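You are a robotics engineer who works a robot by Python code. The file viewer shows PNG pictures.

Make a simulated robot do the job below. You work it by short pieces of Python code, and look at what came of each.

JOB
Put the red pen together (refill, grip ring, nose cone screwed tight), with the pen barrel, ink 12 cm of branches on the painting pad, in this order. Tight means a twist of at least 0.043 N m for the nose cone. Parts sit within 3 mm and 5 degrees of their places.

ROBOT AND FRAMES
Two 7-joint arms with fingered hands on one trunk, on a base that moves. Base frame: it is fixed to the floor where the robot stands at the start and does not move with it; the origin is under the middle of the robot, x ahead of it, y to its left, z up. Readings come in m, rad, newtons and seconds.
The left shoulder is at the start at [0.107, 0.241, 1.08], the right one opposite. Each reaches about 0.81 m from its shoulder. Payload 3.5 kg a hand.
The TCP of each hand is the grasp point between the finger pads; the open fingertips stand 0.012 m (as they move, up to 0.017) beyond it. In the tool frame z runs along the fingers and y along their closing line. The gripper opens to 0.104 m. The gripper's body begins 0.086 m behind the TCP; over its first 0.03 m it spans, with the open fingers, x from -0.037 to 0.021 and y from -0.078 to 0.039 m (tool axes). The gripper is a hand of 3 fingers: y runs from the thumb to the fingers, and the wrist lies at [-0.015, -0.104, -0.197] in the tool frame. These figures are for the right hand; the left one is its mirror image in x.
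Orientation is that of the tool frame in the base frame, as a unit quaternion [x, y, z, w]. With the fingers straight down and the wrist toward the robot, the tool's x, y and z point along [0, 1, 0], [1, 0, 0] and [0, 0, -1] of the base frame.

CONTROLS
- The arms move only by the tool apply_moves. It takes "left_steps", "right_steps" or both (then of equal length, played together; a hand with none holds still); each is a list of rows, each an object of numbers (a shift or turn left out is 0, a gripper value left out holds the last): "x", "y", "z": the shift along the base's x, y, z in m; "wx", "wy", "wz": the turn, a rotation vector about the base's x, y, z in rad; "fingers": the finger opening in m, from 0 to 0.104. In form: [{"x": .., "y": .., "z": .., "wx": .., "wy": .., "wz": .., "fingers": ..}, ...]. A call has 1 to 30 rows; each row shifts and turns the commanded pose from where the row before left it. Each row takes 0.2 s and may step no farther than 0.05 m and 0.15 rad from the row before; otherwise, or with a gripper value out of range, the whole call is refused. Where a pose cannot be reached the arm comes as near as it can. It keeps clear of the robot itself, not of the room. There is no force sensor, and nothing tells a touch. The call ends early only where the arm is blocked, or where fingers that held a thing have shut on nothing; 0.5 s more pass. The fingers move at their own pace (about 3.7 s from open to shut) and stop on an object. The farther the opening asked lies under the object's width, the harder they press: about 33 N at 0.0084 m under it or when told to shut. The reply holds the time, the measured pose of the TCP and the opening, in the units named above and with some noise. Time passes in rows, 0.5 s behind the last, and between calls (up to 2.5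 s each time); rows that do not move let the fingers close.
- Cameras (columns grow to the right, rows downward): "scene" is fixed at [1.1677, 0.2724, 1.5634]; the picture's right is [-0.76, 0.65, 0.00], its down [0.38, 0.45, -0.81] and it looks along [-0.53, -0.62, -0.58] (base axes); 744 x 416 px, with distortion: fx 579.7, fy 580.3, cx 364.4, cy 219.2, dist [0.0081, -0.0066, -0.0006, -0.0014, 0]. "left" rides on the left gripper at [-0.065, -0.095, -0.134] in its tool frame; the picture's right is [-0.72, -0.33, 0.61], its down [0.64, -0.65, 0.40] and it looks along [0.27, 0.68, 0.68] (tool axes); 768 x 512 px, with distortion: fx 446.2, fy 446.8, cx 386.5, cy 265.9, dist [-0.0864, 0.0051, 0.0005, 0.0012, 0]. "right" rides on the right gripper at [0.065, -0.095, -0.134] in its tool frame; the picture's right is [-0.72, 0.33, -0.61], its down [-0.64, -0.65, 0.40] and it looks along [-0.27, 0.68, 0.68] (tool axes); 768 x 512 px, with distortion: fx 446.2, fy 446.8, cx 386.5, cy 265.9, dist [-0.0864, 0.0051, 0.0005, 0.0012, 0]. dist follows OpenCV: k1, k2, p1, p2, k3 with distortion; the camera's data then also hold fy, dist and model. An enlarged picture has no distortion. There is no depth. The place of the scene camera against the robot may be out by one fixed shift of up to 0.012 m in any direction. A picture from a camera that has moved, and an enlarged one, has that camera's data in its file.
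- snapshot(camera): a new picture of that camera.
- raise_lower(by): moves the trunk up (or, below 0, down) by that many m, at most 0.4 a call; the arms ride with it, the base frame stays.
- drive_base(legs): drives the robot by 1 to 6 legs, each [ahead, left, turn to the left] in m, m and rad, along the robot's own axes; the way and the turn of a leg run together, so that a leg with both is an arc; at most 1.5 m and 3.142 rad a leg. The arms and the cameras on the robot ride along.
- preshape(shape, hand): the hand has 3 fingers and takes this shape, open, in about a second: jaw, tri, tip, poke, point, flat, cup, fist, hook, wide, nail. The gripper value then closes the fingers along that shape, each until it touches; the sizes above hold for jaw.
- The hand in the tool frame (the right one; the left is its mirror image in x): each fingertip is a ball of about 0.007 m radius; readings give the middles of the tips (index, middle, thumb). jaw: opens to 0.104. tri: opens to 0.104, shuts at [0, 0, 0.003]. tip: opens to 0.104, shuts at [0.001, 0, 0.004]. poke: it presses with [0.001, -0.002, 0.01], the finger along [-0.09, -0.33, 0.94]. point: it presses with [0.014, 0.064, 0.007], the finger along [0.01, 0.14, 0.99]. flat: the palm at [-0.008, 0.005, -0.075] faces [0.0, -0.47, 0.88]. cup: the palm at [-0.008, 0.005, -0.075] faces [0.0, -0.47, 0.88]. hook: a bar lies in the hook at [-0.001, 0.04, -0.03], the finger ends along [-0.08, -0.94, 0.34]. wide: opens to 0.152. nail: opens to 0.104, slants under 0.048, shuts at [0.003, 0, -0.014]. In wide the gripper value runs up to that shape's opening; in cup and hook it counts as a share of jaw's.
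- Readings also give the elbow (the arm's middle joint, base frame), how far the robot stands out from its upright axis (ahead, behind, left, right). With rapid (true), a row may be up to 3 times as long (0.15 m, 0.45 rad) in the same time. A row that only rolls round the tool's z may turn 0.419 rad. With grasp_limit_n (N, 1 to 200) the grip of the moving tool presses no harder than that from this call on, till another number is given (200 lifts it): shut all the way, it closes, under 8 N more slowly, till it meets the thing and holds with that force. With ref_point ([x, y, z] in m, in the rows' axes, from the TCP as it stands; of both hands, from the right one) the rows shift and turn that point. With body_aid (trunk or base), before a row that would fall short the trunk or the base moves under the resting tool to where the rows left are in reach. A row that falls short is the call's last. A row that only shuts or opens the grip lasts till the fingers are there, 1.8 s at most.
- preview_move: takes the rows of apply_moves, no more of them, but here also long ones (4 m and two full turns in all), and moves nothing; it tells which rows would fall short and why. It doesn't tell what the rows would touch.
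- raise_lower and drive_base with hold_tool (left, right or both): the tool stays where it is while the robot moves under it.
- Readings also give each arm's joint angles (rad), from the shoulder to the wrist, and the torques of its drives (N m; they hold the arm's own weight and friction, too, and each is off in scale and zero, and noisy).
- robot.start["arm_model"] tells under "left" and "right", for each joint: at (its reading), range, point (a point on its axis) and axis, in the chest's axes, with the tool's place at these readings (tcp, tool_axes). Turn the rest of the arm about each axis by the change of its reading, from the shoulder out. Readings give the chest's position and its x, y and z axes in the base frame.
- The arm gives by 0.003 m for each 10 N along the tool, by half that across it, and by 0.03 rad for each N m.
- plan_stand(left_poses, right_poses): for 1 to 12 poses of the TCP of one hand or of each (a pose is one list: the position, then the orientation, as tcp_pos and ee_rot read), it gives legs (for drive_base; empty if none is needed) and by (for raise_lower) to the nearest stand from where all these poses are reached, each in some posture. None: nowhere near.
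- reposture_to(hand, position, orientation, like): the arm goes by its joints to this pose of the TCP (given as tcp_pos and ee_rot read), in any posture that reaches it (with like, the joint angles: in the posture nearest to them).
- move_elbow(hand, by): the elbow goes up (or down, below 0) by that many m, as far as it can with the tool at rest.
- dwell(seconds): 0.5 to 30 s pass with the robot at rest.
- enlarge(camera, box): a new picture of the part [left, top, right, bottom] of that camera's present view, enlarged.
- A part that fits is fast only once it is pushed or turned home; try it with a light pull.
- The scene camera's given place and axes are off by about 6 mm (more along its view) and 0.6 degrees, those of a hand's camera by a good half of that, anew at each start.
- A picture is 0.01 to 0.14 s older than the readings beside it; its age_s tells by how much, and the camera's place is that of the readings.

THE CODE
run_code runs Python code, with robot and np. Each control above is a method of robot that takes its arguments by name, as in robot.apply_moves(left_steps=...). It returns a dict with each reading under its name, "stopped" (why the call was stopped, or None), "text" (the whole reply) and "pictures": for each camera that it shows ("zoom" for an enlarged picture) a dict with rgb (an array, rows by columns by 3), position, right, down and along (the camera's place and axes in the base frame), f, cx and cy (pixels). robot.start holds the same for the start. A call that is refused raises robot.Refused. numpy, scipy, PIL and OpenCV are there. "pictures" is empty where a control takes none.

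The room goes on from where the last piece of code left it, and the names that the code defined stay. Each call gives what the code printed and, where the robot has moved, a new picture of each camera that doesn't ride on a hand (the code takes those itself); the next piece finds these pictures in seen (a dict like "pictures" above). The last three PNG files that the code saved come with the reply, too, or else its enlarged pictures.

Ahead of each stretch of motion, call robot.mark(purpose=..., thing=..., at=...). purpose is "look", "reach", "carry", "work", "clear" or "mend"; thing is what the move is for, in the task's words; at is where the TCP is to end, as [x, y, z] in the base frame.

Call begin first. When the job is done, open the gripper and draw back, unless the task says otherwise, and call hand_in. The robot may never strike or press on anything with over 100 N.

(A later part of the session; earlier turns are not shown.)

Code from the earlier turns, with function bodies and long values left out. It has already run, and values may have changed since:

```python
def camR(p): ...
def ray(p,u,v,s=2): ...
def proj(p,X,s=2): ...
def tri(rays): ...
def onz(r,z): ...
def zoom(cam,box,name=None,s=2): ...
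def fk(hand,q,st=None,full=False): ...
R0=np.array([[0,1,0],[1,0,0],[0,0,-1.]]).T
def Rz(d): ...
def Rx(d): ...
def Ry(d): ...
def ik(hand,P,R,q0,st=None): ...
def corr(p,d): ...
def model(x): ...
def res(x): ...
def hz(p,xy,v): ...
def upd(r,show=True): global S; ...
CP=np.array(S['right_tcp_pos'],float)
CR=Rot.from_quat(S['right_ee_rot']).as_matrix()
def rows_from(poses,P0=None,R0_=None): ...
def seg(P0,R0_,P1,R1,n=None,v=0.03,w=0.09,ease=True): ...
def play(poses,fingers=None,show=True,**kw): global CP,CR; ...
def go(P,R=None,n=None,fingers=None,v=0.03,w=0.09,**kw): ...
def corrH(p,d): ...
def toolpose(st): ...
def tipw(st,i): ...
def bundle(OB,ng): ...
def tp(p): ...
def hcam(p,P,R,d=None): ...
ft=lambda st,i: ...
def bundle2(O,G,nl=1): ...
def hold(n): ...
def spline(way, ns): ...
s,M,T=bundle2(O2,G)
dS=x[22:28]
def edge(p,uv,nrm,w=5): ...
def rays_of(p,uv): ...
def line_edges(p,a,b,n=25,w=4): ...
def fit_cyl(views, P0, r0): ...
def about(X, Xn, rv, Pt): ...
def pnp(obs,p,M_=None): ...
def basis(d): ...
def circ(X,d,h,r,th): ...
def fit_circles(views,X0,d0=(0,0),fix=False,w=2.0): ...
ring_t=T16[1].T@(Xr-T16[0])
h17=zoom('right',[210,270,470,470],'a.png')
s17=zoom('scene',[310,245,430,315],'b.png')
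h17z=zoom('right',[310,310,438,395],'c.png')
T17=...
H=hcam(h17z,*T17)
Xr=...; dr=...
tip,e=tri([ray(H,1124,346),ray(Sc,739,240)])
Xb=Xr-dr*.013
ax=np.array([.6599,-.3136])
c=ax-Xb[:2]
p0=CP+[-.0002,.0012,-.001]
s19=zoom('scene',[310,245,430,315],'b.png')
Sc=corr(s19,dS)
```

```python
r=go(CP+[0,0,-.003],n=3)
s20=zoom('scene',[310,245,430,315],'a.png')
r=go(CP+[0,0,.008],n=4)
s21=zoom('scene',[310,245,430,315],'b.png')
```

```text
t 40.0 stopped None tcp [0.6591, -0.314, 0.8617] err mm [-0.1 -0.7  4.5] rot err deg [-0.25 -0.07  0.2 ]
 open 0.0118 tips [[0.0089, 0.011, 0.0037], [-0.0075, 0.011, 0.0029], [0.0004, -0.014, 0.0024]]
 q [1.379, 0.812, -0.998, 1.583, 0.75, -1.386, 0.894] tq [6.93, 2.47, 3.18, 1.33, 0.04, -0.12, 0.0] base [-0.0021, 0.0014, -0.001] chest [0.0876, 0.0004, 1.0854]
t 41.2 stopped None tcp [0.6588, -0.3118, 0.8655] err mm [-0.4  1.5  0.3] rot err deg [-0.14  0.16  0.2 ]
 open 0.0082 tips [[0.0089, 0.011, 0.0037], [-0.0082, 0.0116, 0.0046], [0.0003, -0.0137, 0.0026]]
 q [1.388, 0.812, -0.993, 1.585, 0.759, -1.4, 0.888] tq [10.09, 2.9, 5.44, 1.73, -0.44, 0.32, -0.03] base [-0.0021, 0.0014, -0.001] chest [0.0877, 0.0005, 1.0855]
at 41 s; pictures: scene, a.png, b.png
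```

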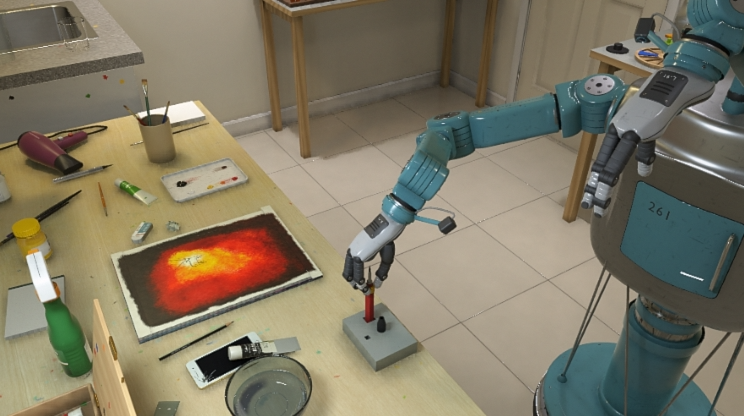

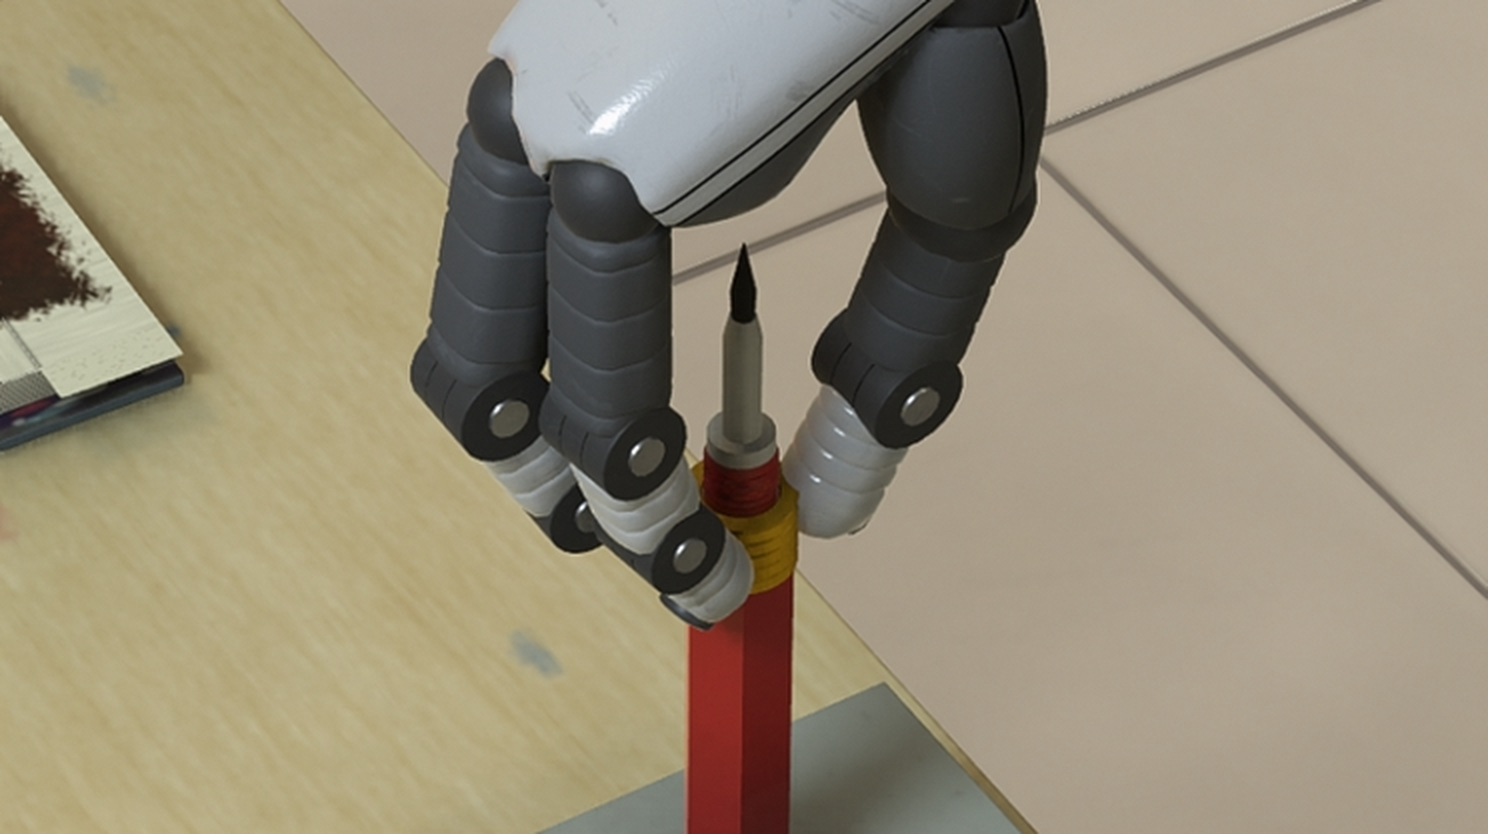

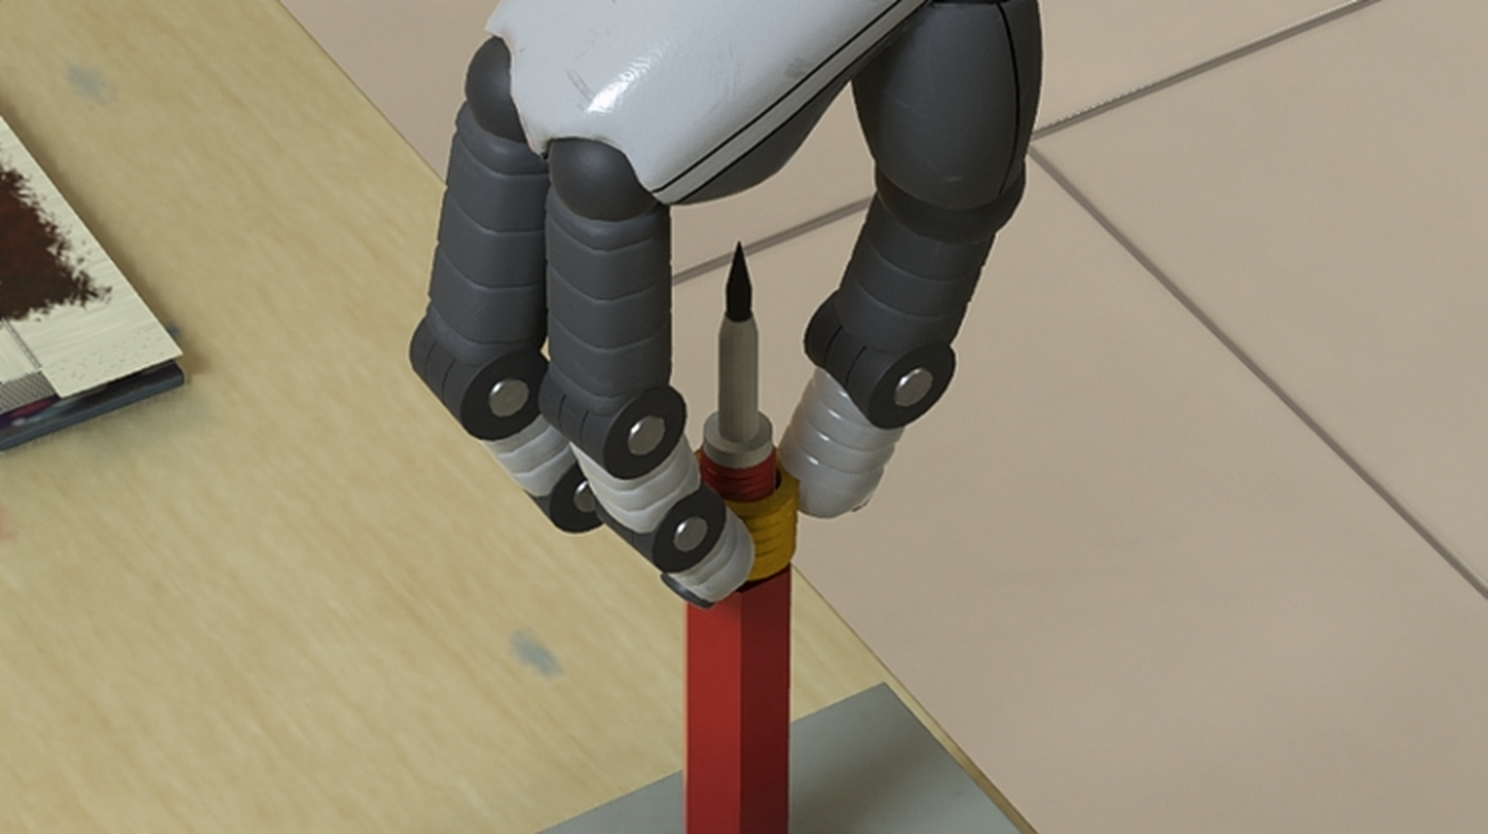

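```python
Pseat=CP+[0,0,-.003]
r=play(seg(CP,CR,Pseat,CR,2,ease=False)+seg(Pseat,CR,Pseat+[.0016,-.0006,-.0095],CR,4,ease=False),fingers=0.0,grasp_limit_n=13)
s22=zoom('scene',[310,245,430,315],'a.png')
h22=zoom('right',[210,270,470,470],'c.png')
r=go(Pseat+[0,0,.0025],n=4)
s23=zoom('scene',[310,245,430,315],'b.png')
```

```text
t 42.7 stopped None tcp [0.6606, -0.3138, 0.8607] err mm [-0.2  0.1  8. ] rot err deg [-0.23 -0.48  0.29]
 open 0.0098 tips [[0.0075, 0.0106, 0.0039], [-0.009, 0.011, 0.0027], [-0.0002, -0.0132, 0.0033]]
 q [1.374, 0.81, -0.993, 1.58, 0.745, -1.379, 0.89] tq [4.63, 3.19, 1.23, 0.21, 0.47, -0.34, -0.05] base [-0.0021, 0.0014, -0.001] chest [0.0868, 0.0008, 1.0857]
t 43.9 stopped None tcp [0.6595, -0.3133, 0.8645] err mm [ 0.3 -0.  -0.2] rot err deg [-0.23  0.09  0.2 ]
 open 0.0092 tips [[0.0075, 0.0106, 0.0039], [-0.0096, 0.0111, 0.0041], [-0.0002, -0.0132, 0.0033]]
 q [1.384, 0.808, -0.988, 1.581, 0.756, -1.4, 0.883] tq [10.21, 2.96, 5.33, 1.81, -0.38, 0.29, -0.06] base [-0.0021, 0.0014, -0.001] chest [0.0871, 0.0005, 1.0845]
at 44 s; pictures: scene, a.png, c.png, b.png
```

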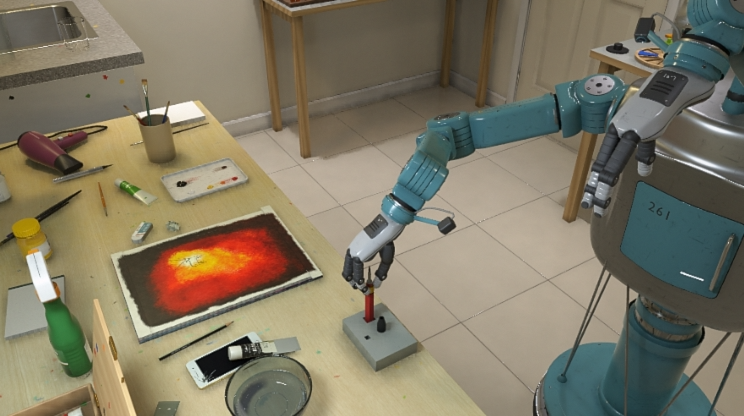

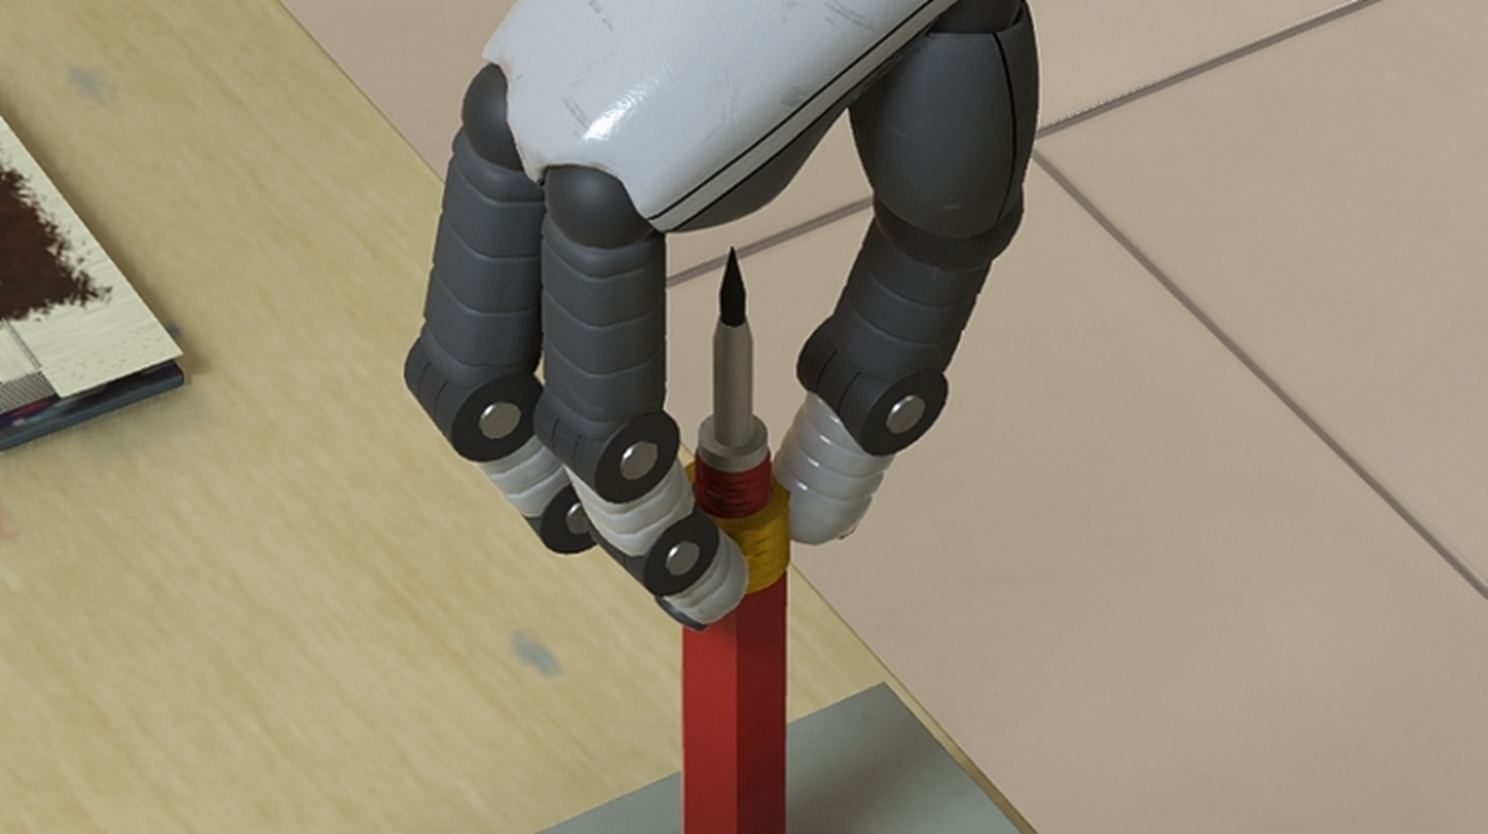

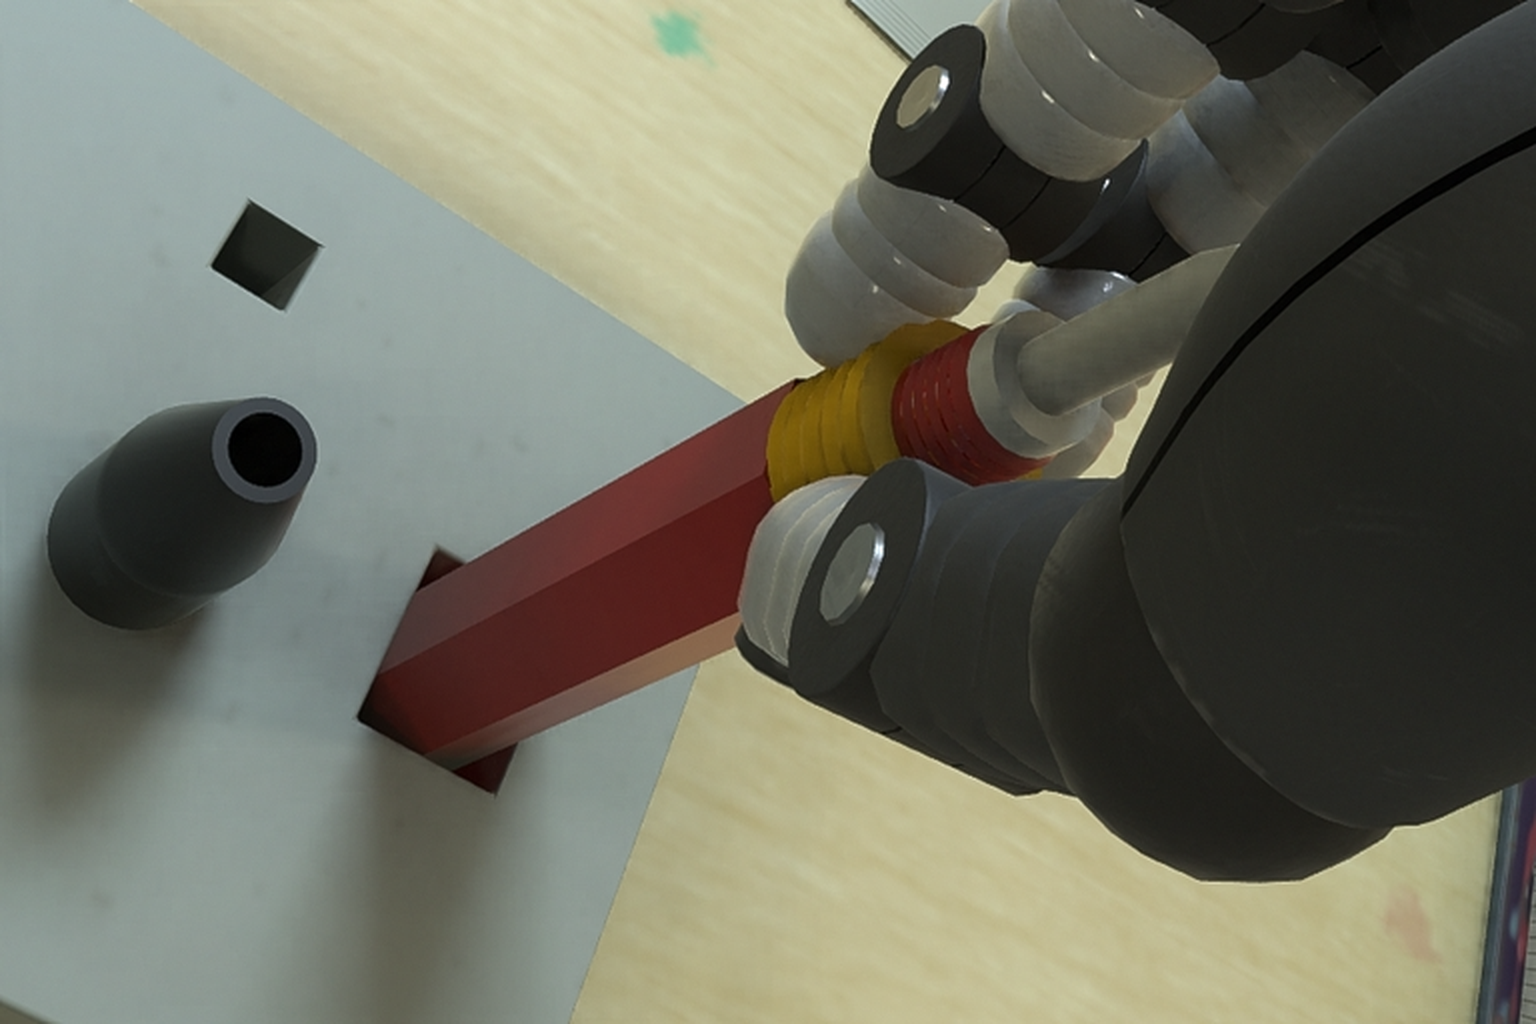

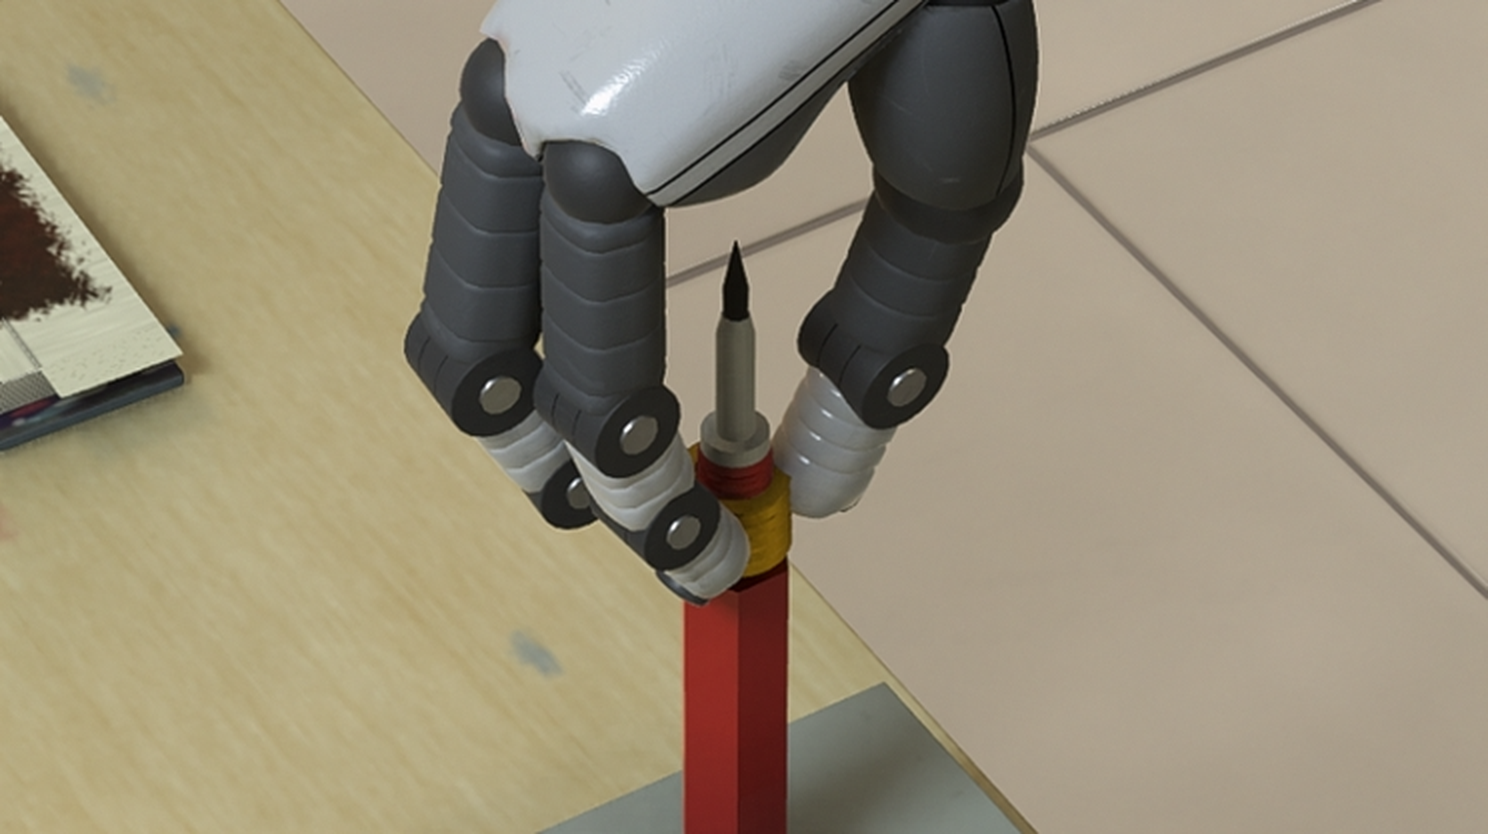

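```python
robot.mark(purpose='clear',thing='grip ring',at=[.66,-.313,.93])
ps=seg(CP,CR,Pseat+[0,0,-.001],CR,2)
r=play(ps+[ps[-1]],fingers={2:0.028},grasp_limit_n=7)
s24=zoom('scene',[310,245,430,315],'c.png')
robot.mark(purpose='reach',thing='nose cone',at=[.661,-.277,.793])
Rk=Rz(-5)@Rx(-8)@R0;print(Rk)
r=play(spline([(CP+[0,0,.062],CR),(np.array([.66,-.292,.932]),Rz(-8)@Rx(-5)@R0),(np.array([.6603,-.271,.905]),Rk),(np.array([.6603,-.274,.83]),Rk)],[5,3,3,6]))
h25=zoom('right',[210,270,510,500],'a.png')
s25=zoom('scene',[295,250,475,350],'b.png')
```

```text
t 45.6 stopped None tcp [0.6587, -0.3133, 0.8609] err mm [-0.5 -0.  -0.3] rot err deg [-0.23  0.09  0.2 ]
 open 0.0251 tips [[0.0084, 0.0219, 0.0048], [-0.0086, 0.0209, 0.0046], [0.0006, -0.0214, 0.0028]]
 q [1.374, 0.812, -0.99, 1.585, 0.752, -1.393, 0.888] tq [9.97, 3.06, 5.16, 1.94, -0.46, 0.35, 0.03] base [-0.0021, 0.0014, -0.001] chest [0.0871, 0.0005, 1.0846]
[[ 0.0863  0.9962 -0.0121]
 [ 0.9865 -0.0872 -0.1386]
 [-0.1392  0.     -0.9903]]
t 49.5 stopped None tcp [0.6597, -0.2732, 0.8303] err mm [-0.6  0.8  0.3] rot err deg [ 0.05 -0.03 -0.03]
 open 0.0254 tips [[0.0084, 0.0219, 0.0048], [-0.0086, 0.0209, 0.0046], [0.0006, -0.0214, 0.0028]]
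 q [1.393, 0.716, -1.107, 1.56, 0.691, -1.381, 0.791] tq [10.78, 1.59, 5.33, 1.71, -0.4, 0.28, -0.04] base [-0.0021, 0.0014, -0.001] chest [0.0871, 0.0005, 1.0845]
at 50 s; pictures: scene, c.png, a.png, b.png
```

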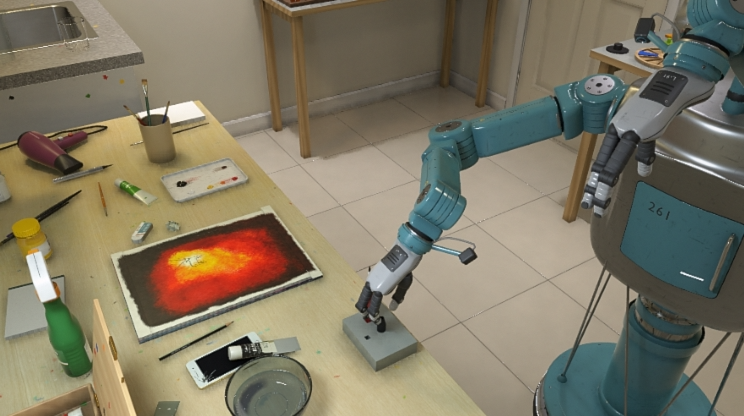

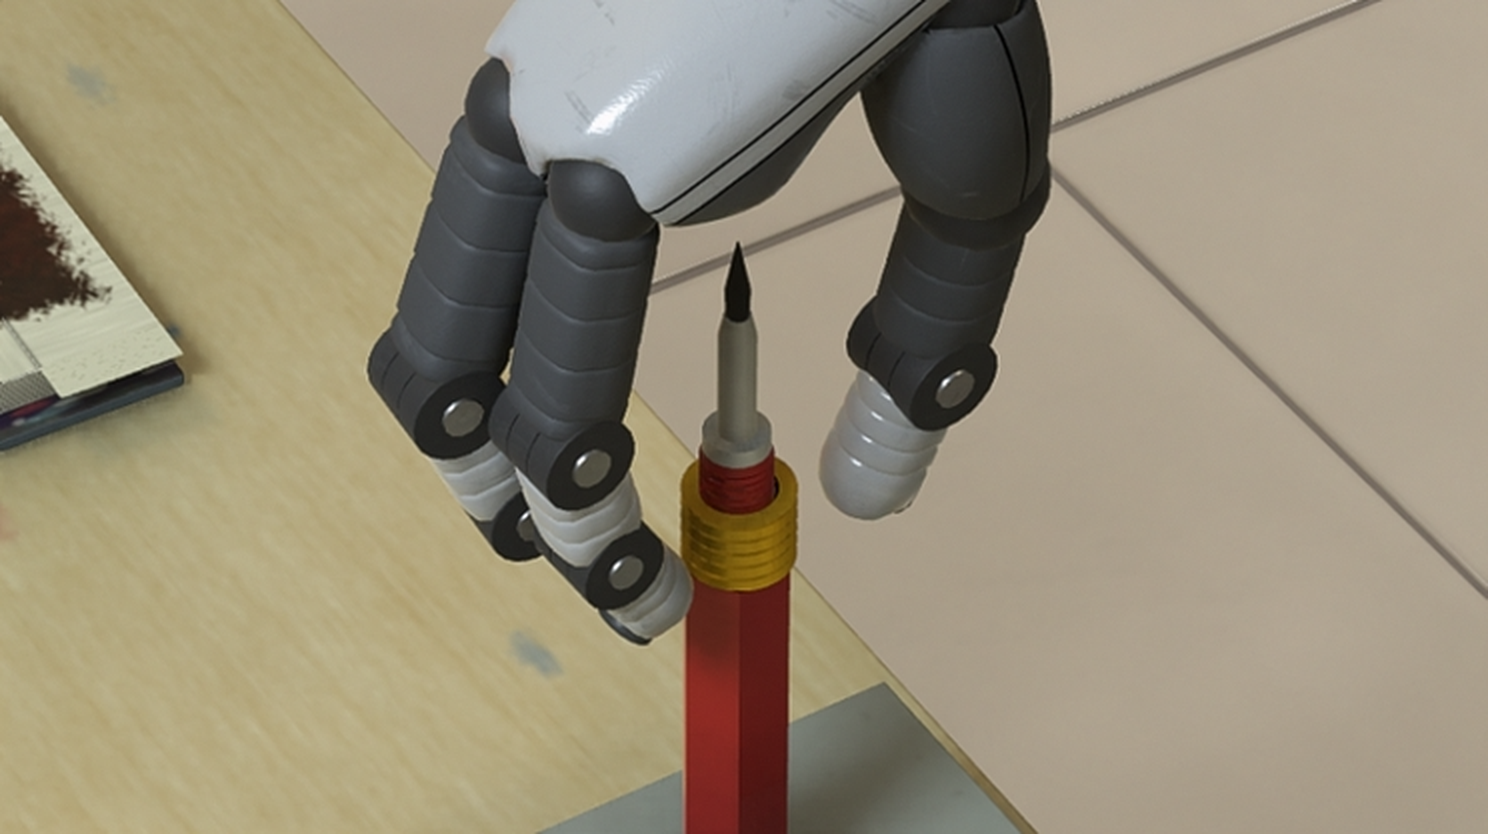

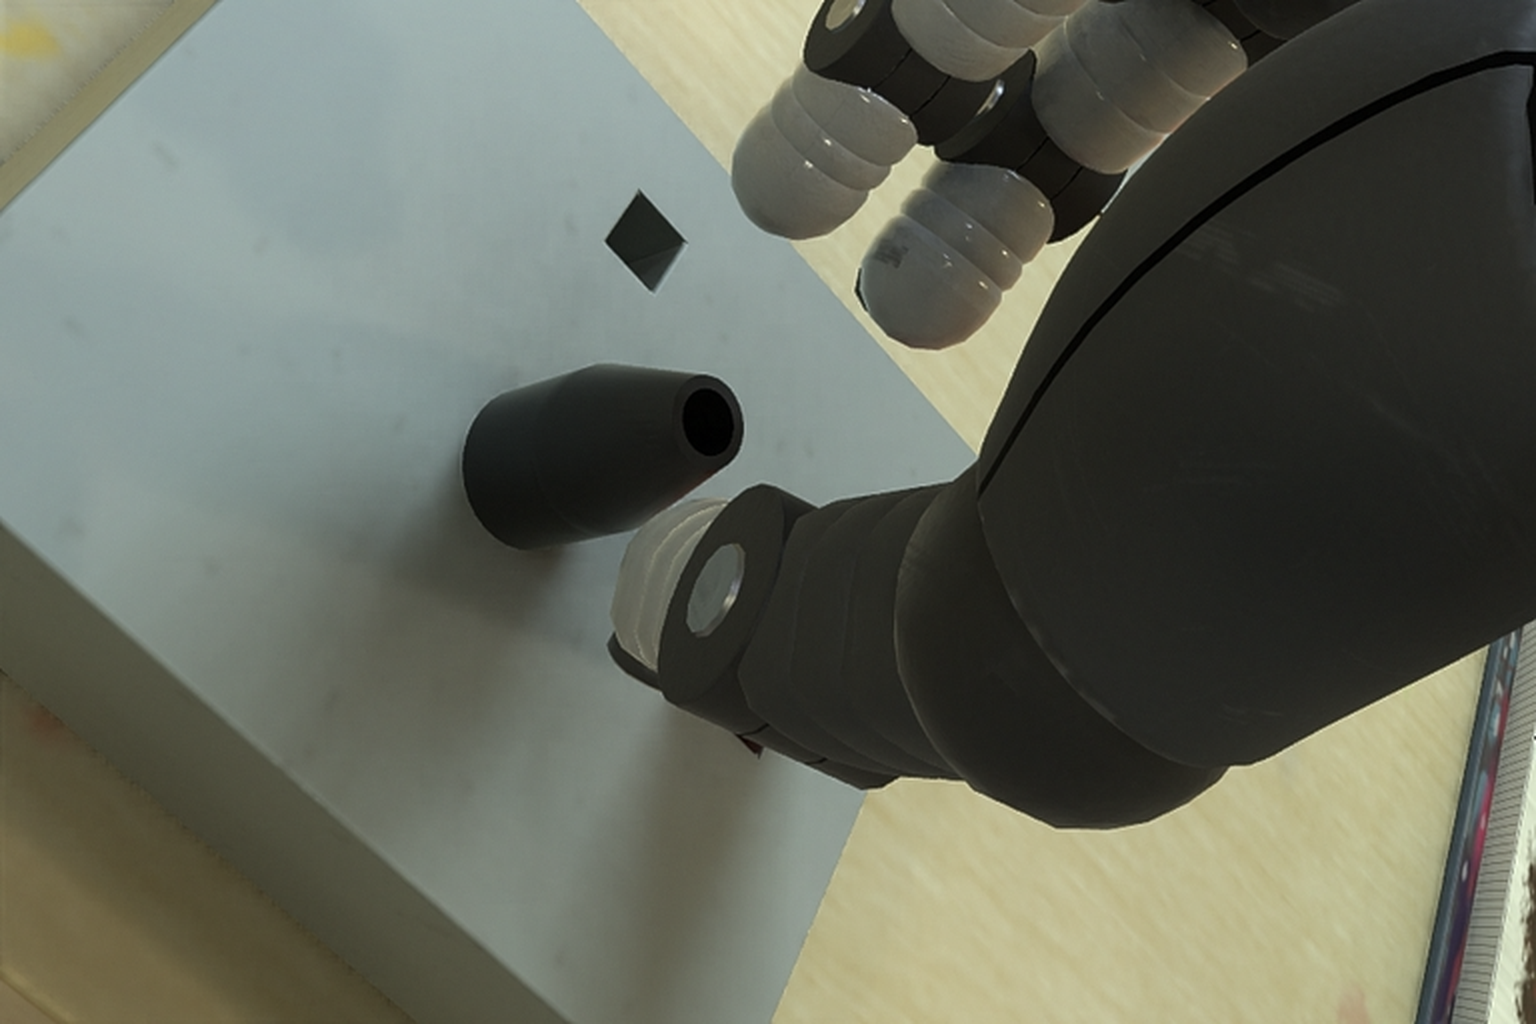

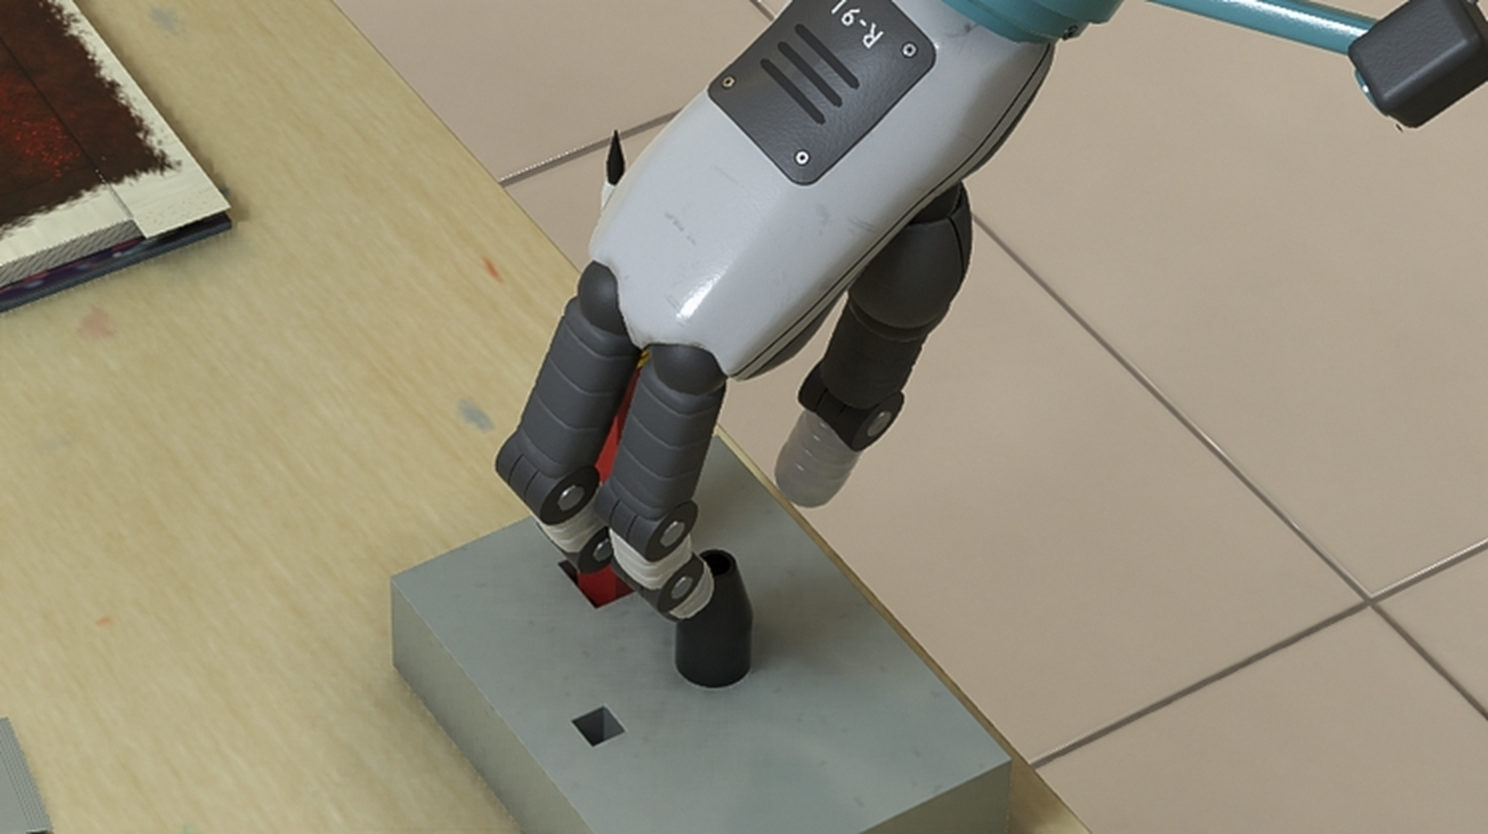

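```python
T25=pnp([('cone',708,422),('r_pp',639,188),('r_pm',688,242),('r_mm',654,294),('r_mp',603,240),('s_mm',761,759)],h25)
tgt=np.r_[M['cone'][:2],.7900]-Rk@[-.0003,.0008,.0036]
r=go(CP+tgt-T25[0],n=6)
h26=zoom('right',[210,270,510,500],'a.png')
s26=zoom('scene',[295,250,475,350],'b.png')
```

```text
pnp d [ 0.     -0.0004 -0.0002 -0.0006 -0.0018 -0.0006] res [ 0.4  0.   0.5  1.6 -1.5 -0.9 -0.8 -0.7  1.4  1.  -0.5 -0.5]
t 51.0 stopped None tcp [0.6605, -0.2761, 0.7936] err mm [-0.   0.2 -0.2] rot err deg [ 0.04 -0.02  0.04]
 open 0.0254 tips [[0.0084, 0.0219, 0.0048], [-0.0086, 0.0209, 0.0046], [0.0006, -0.0214, 0.0028]]
 q [1.328, 0.71, -1.121, 1.531, 0.644, -1.309, 0.806] tq [10.49, 2.48, 5.23, 1.68, -0.55, 0.35, -0.02] base [-0.0021, 0.0014, -0.001] chest [0.0871, 0.0005, 1.0845]
at 51 s; pictures: scene, a.png, b.png
```

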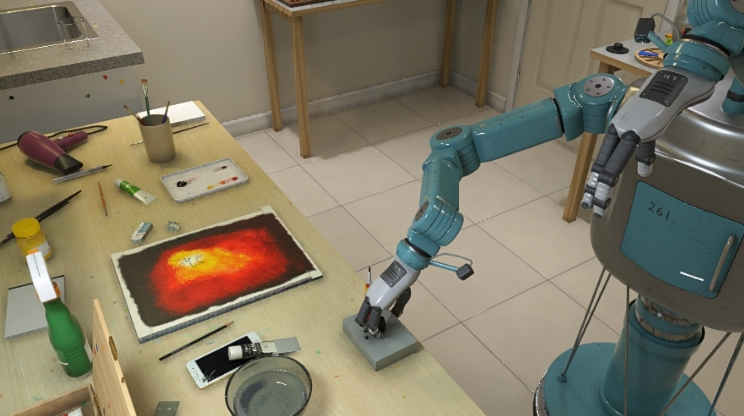

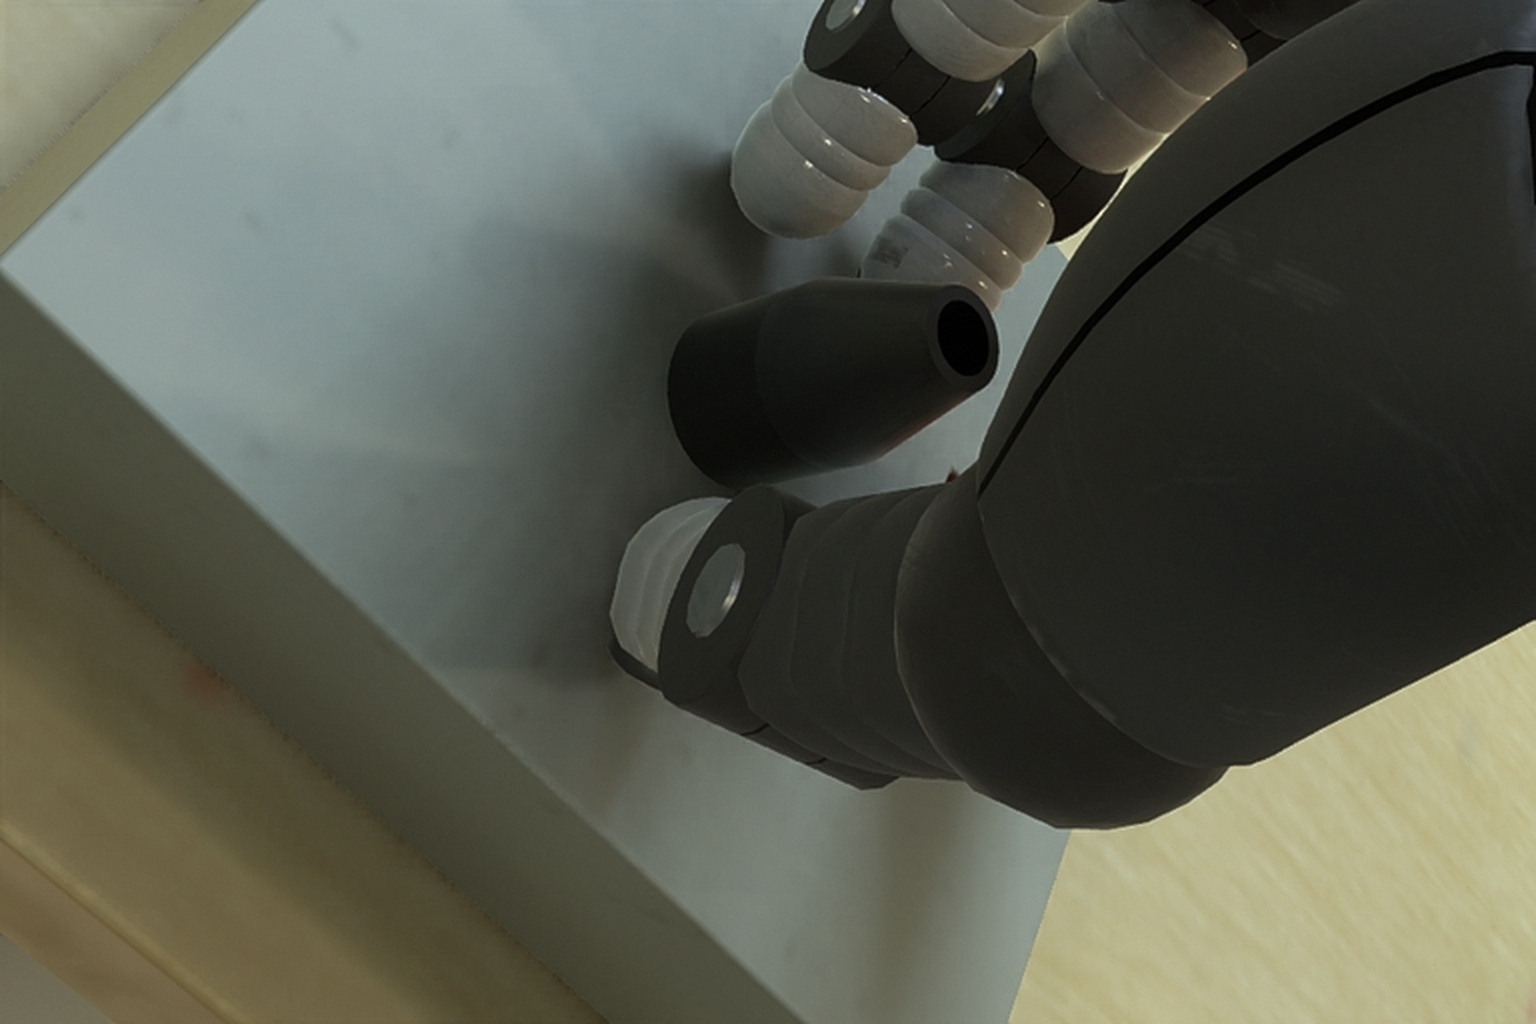

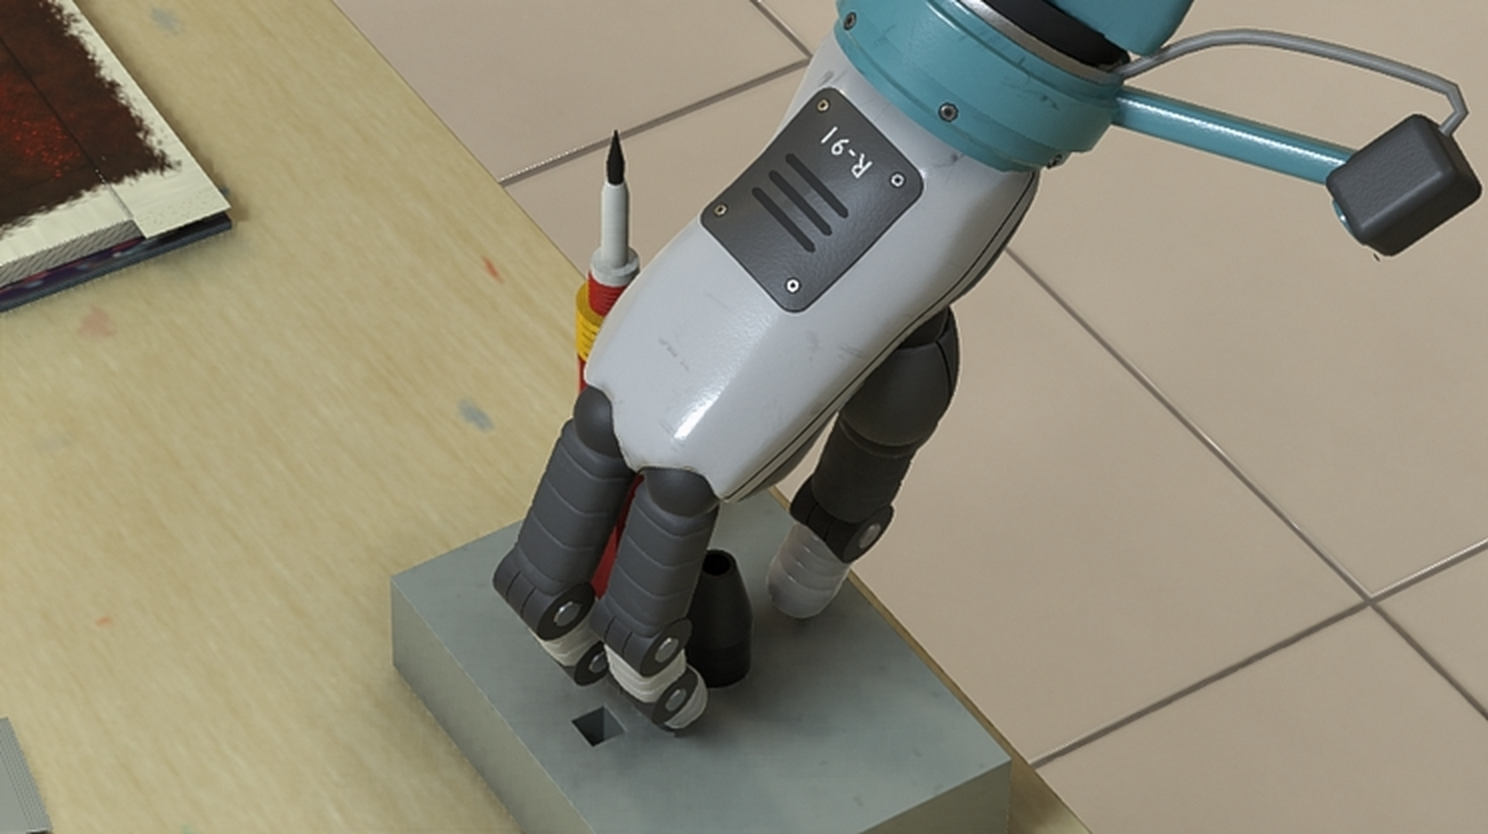

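```python
r=play(hold(1),fingers=0.0,grasp_limit_n=6)
h27=zoom('right',[210,270,510,500],'a.png')
s27=zoom('scene',[325,290,445,360],'b.png')
```

```text
t 52.5 stopped None tcp [0.6608, -0.2763, 0.7941] err mm [0.3 0.  0.3] rot err deg [ 0.04 -0.02  0.04]
 open 0.0074 tips [[0.0091, 0.0128, 0.0037], [-0.0088, 0.0131, 0.0049], [0.0, -0.0126, 0.0036]]
 q [1.328, 0.709, -1.121, 1.531, 0.644, -1.309, 0.806] tq [9.94, 3.2, 5.11, 1.93, -0.48, 0.31, 0.01] base [-0.0021, 0.0014, -0.001] chest [0.0871, 0.0005, 1.0845]
at 53 s; pictures: scene, a.png, b.png
```

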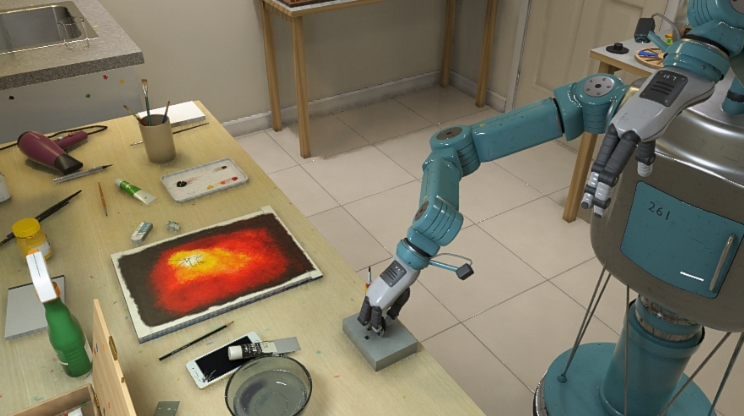

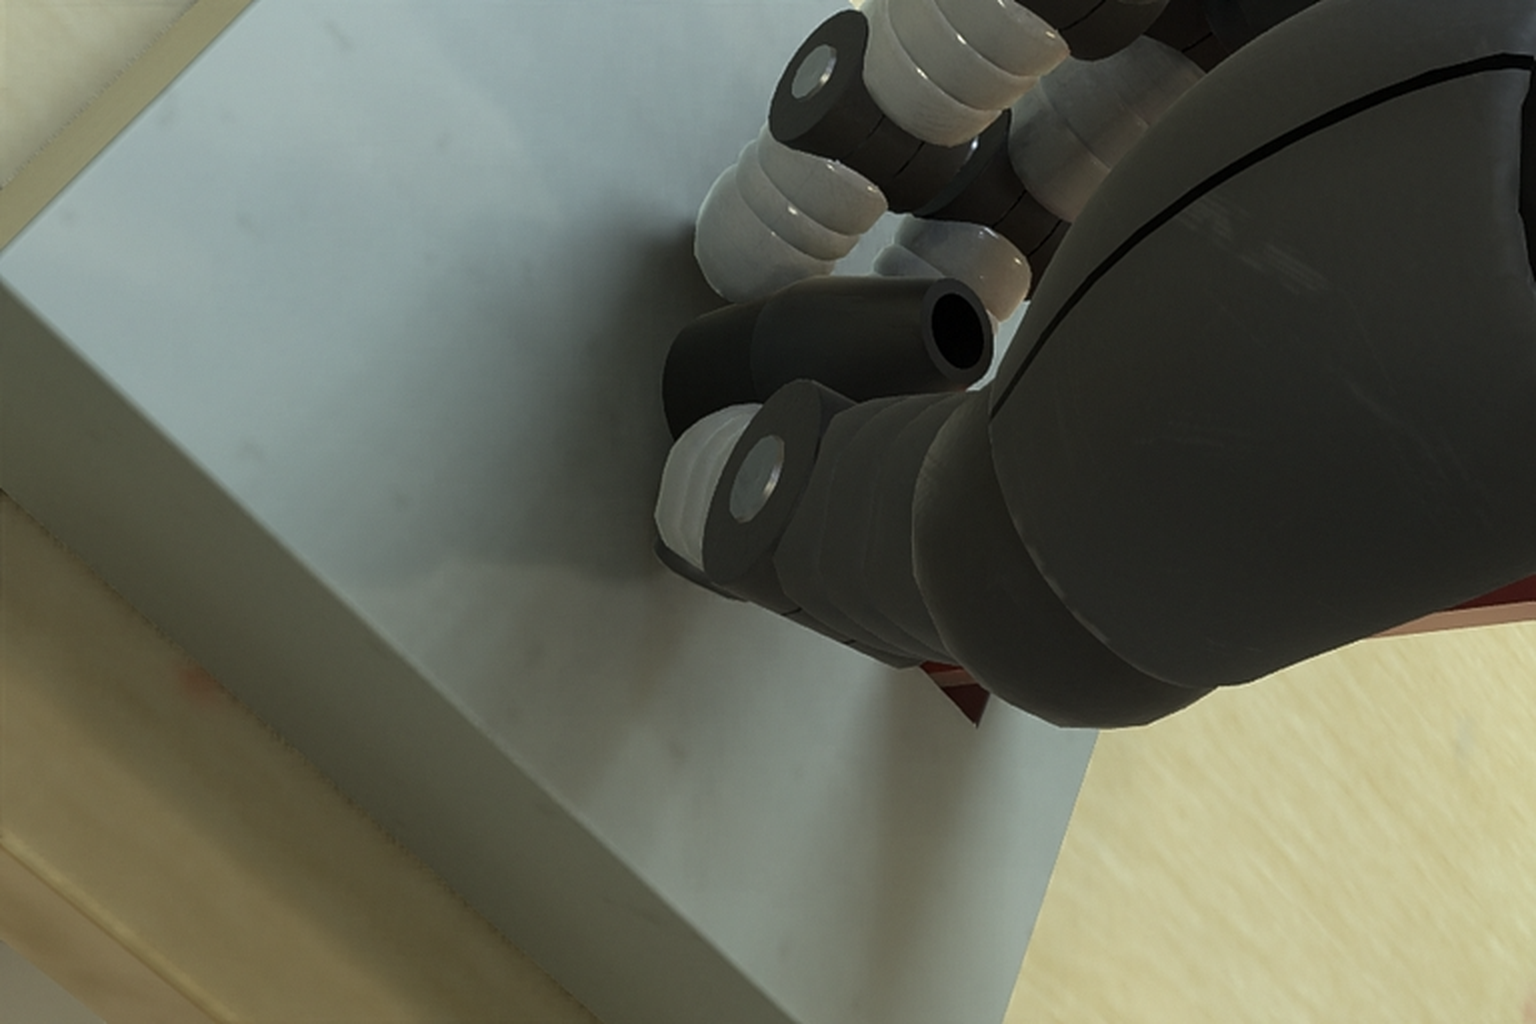

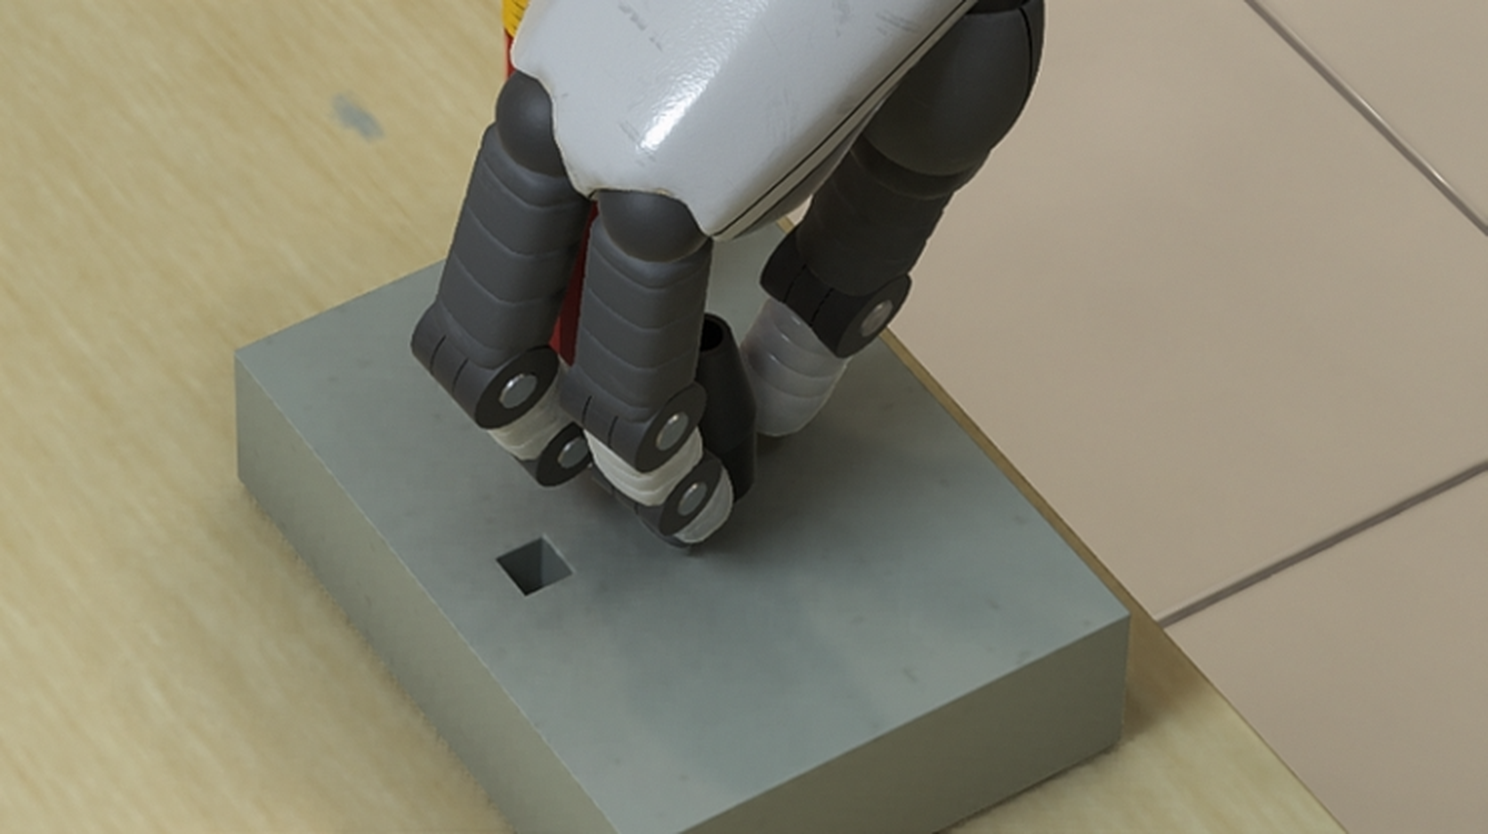

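```python
robot.mark(purpose='carry',thing='nose cone',at=[.66,-.313,.884])
R2=Rz(-17)@CR
Pb=np.array([.6590,-.3122,.934])
r=play(spline([(CP+[0,.001,.02],CR),(np.array([.6605,-.275,.915]),Rz(-6)@CR),(np.array([.6595,-.303,.938]),Rz(-15)@CR),(Pb,R2)],[3,5,3,3]))
h28=zoom('right',[210,270,470,470],'a.png')
s28=zoom('scene',[310,228,430,298],'b.png')
h28z=zoom('right',[320,305,448,390],'c.png')
```

```text
t 55.6 stopped None tcp [0.6586, -0.3133, 0.9336] err mm [-0.4 -1.1 -0.4] rot err deg [ 0.06 -0.06  0.27]
 open 0.0071 tips [[0.0097, 0.0106, 0.0044], [-0.0088, 0.0131, 0.0049], [0.0, -0.0126, 0.0036]]
 q [1.583, 0.695, -1.031, 1.51, 0.719, -1.696, 0.897] tq [10.26, 1.78, 5.08, 1.78, -0.55, 0.32, -0.02] base [-0.0021, 0.0014, -0.001] chest [0.0873, 0.0004, 1.084]
at 56 s; pictures: scene, a.png, b.png, c.png
```

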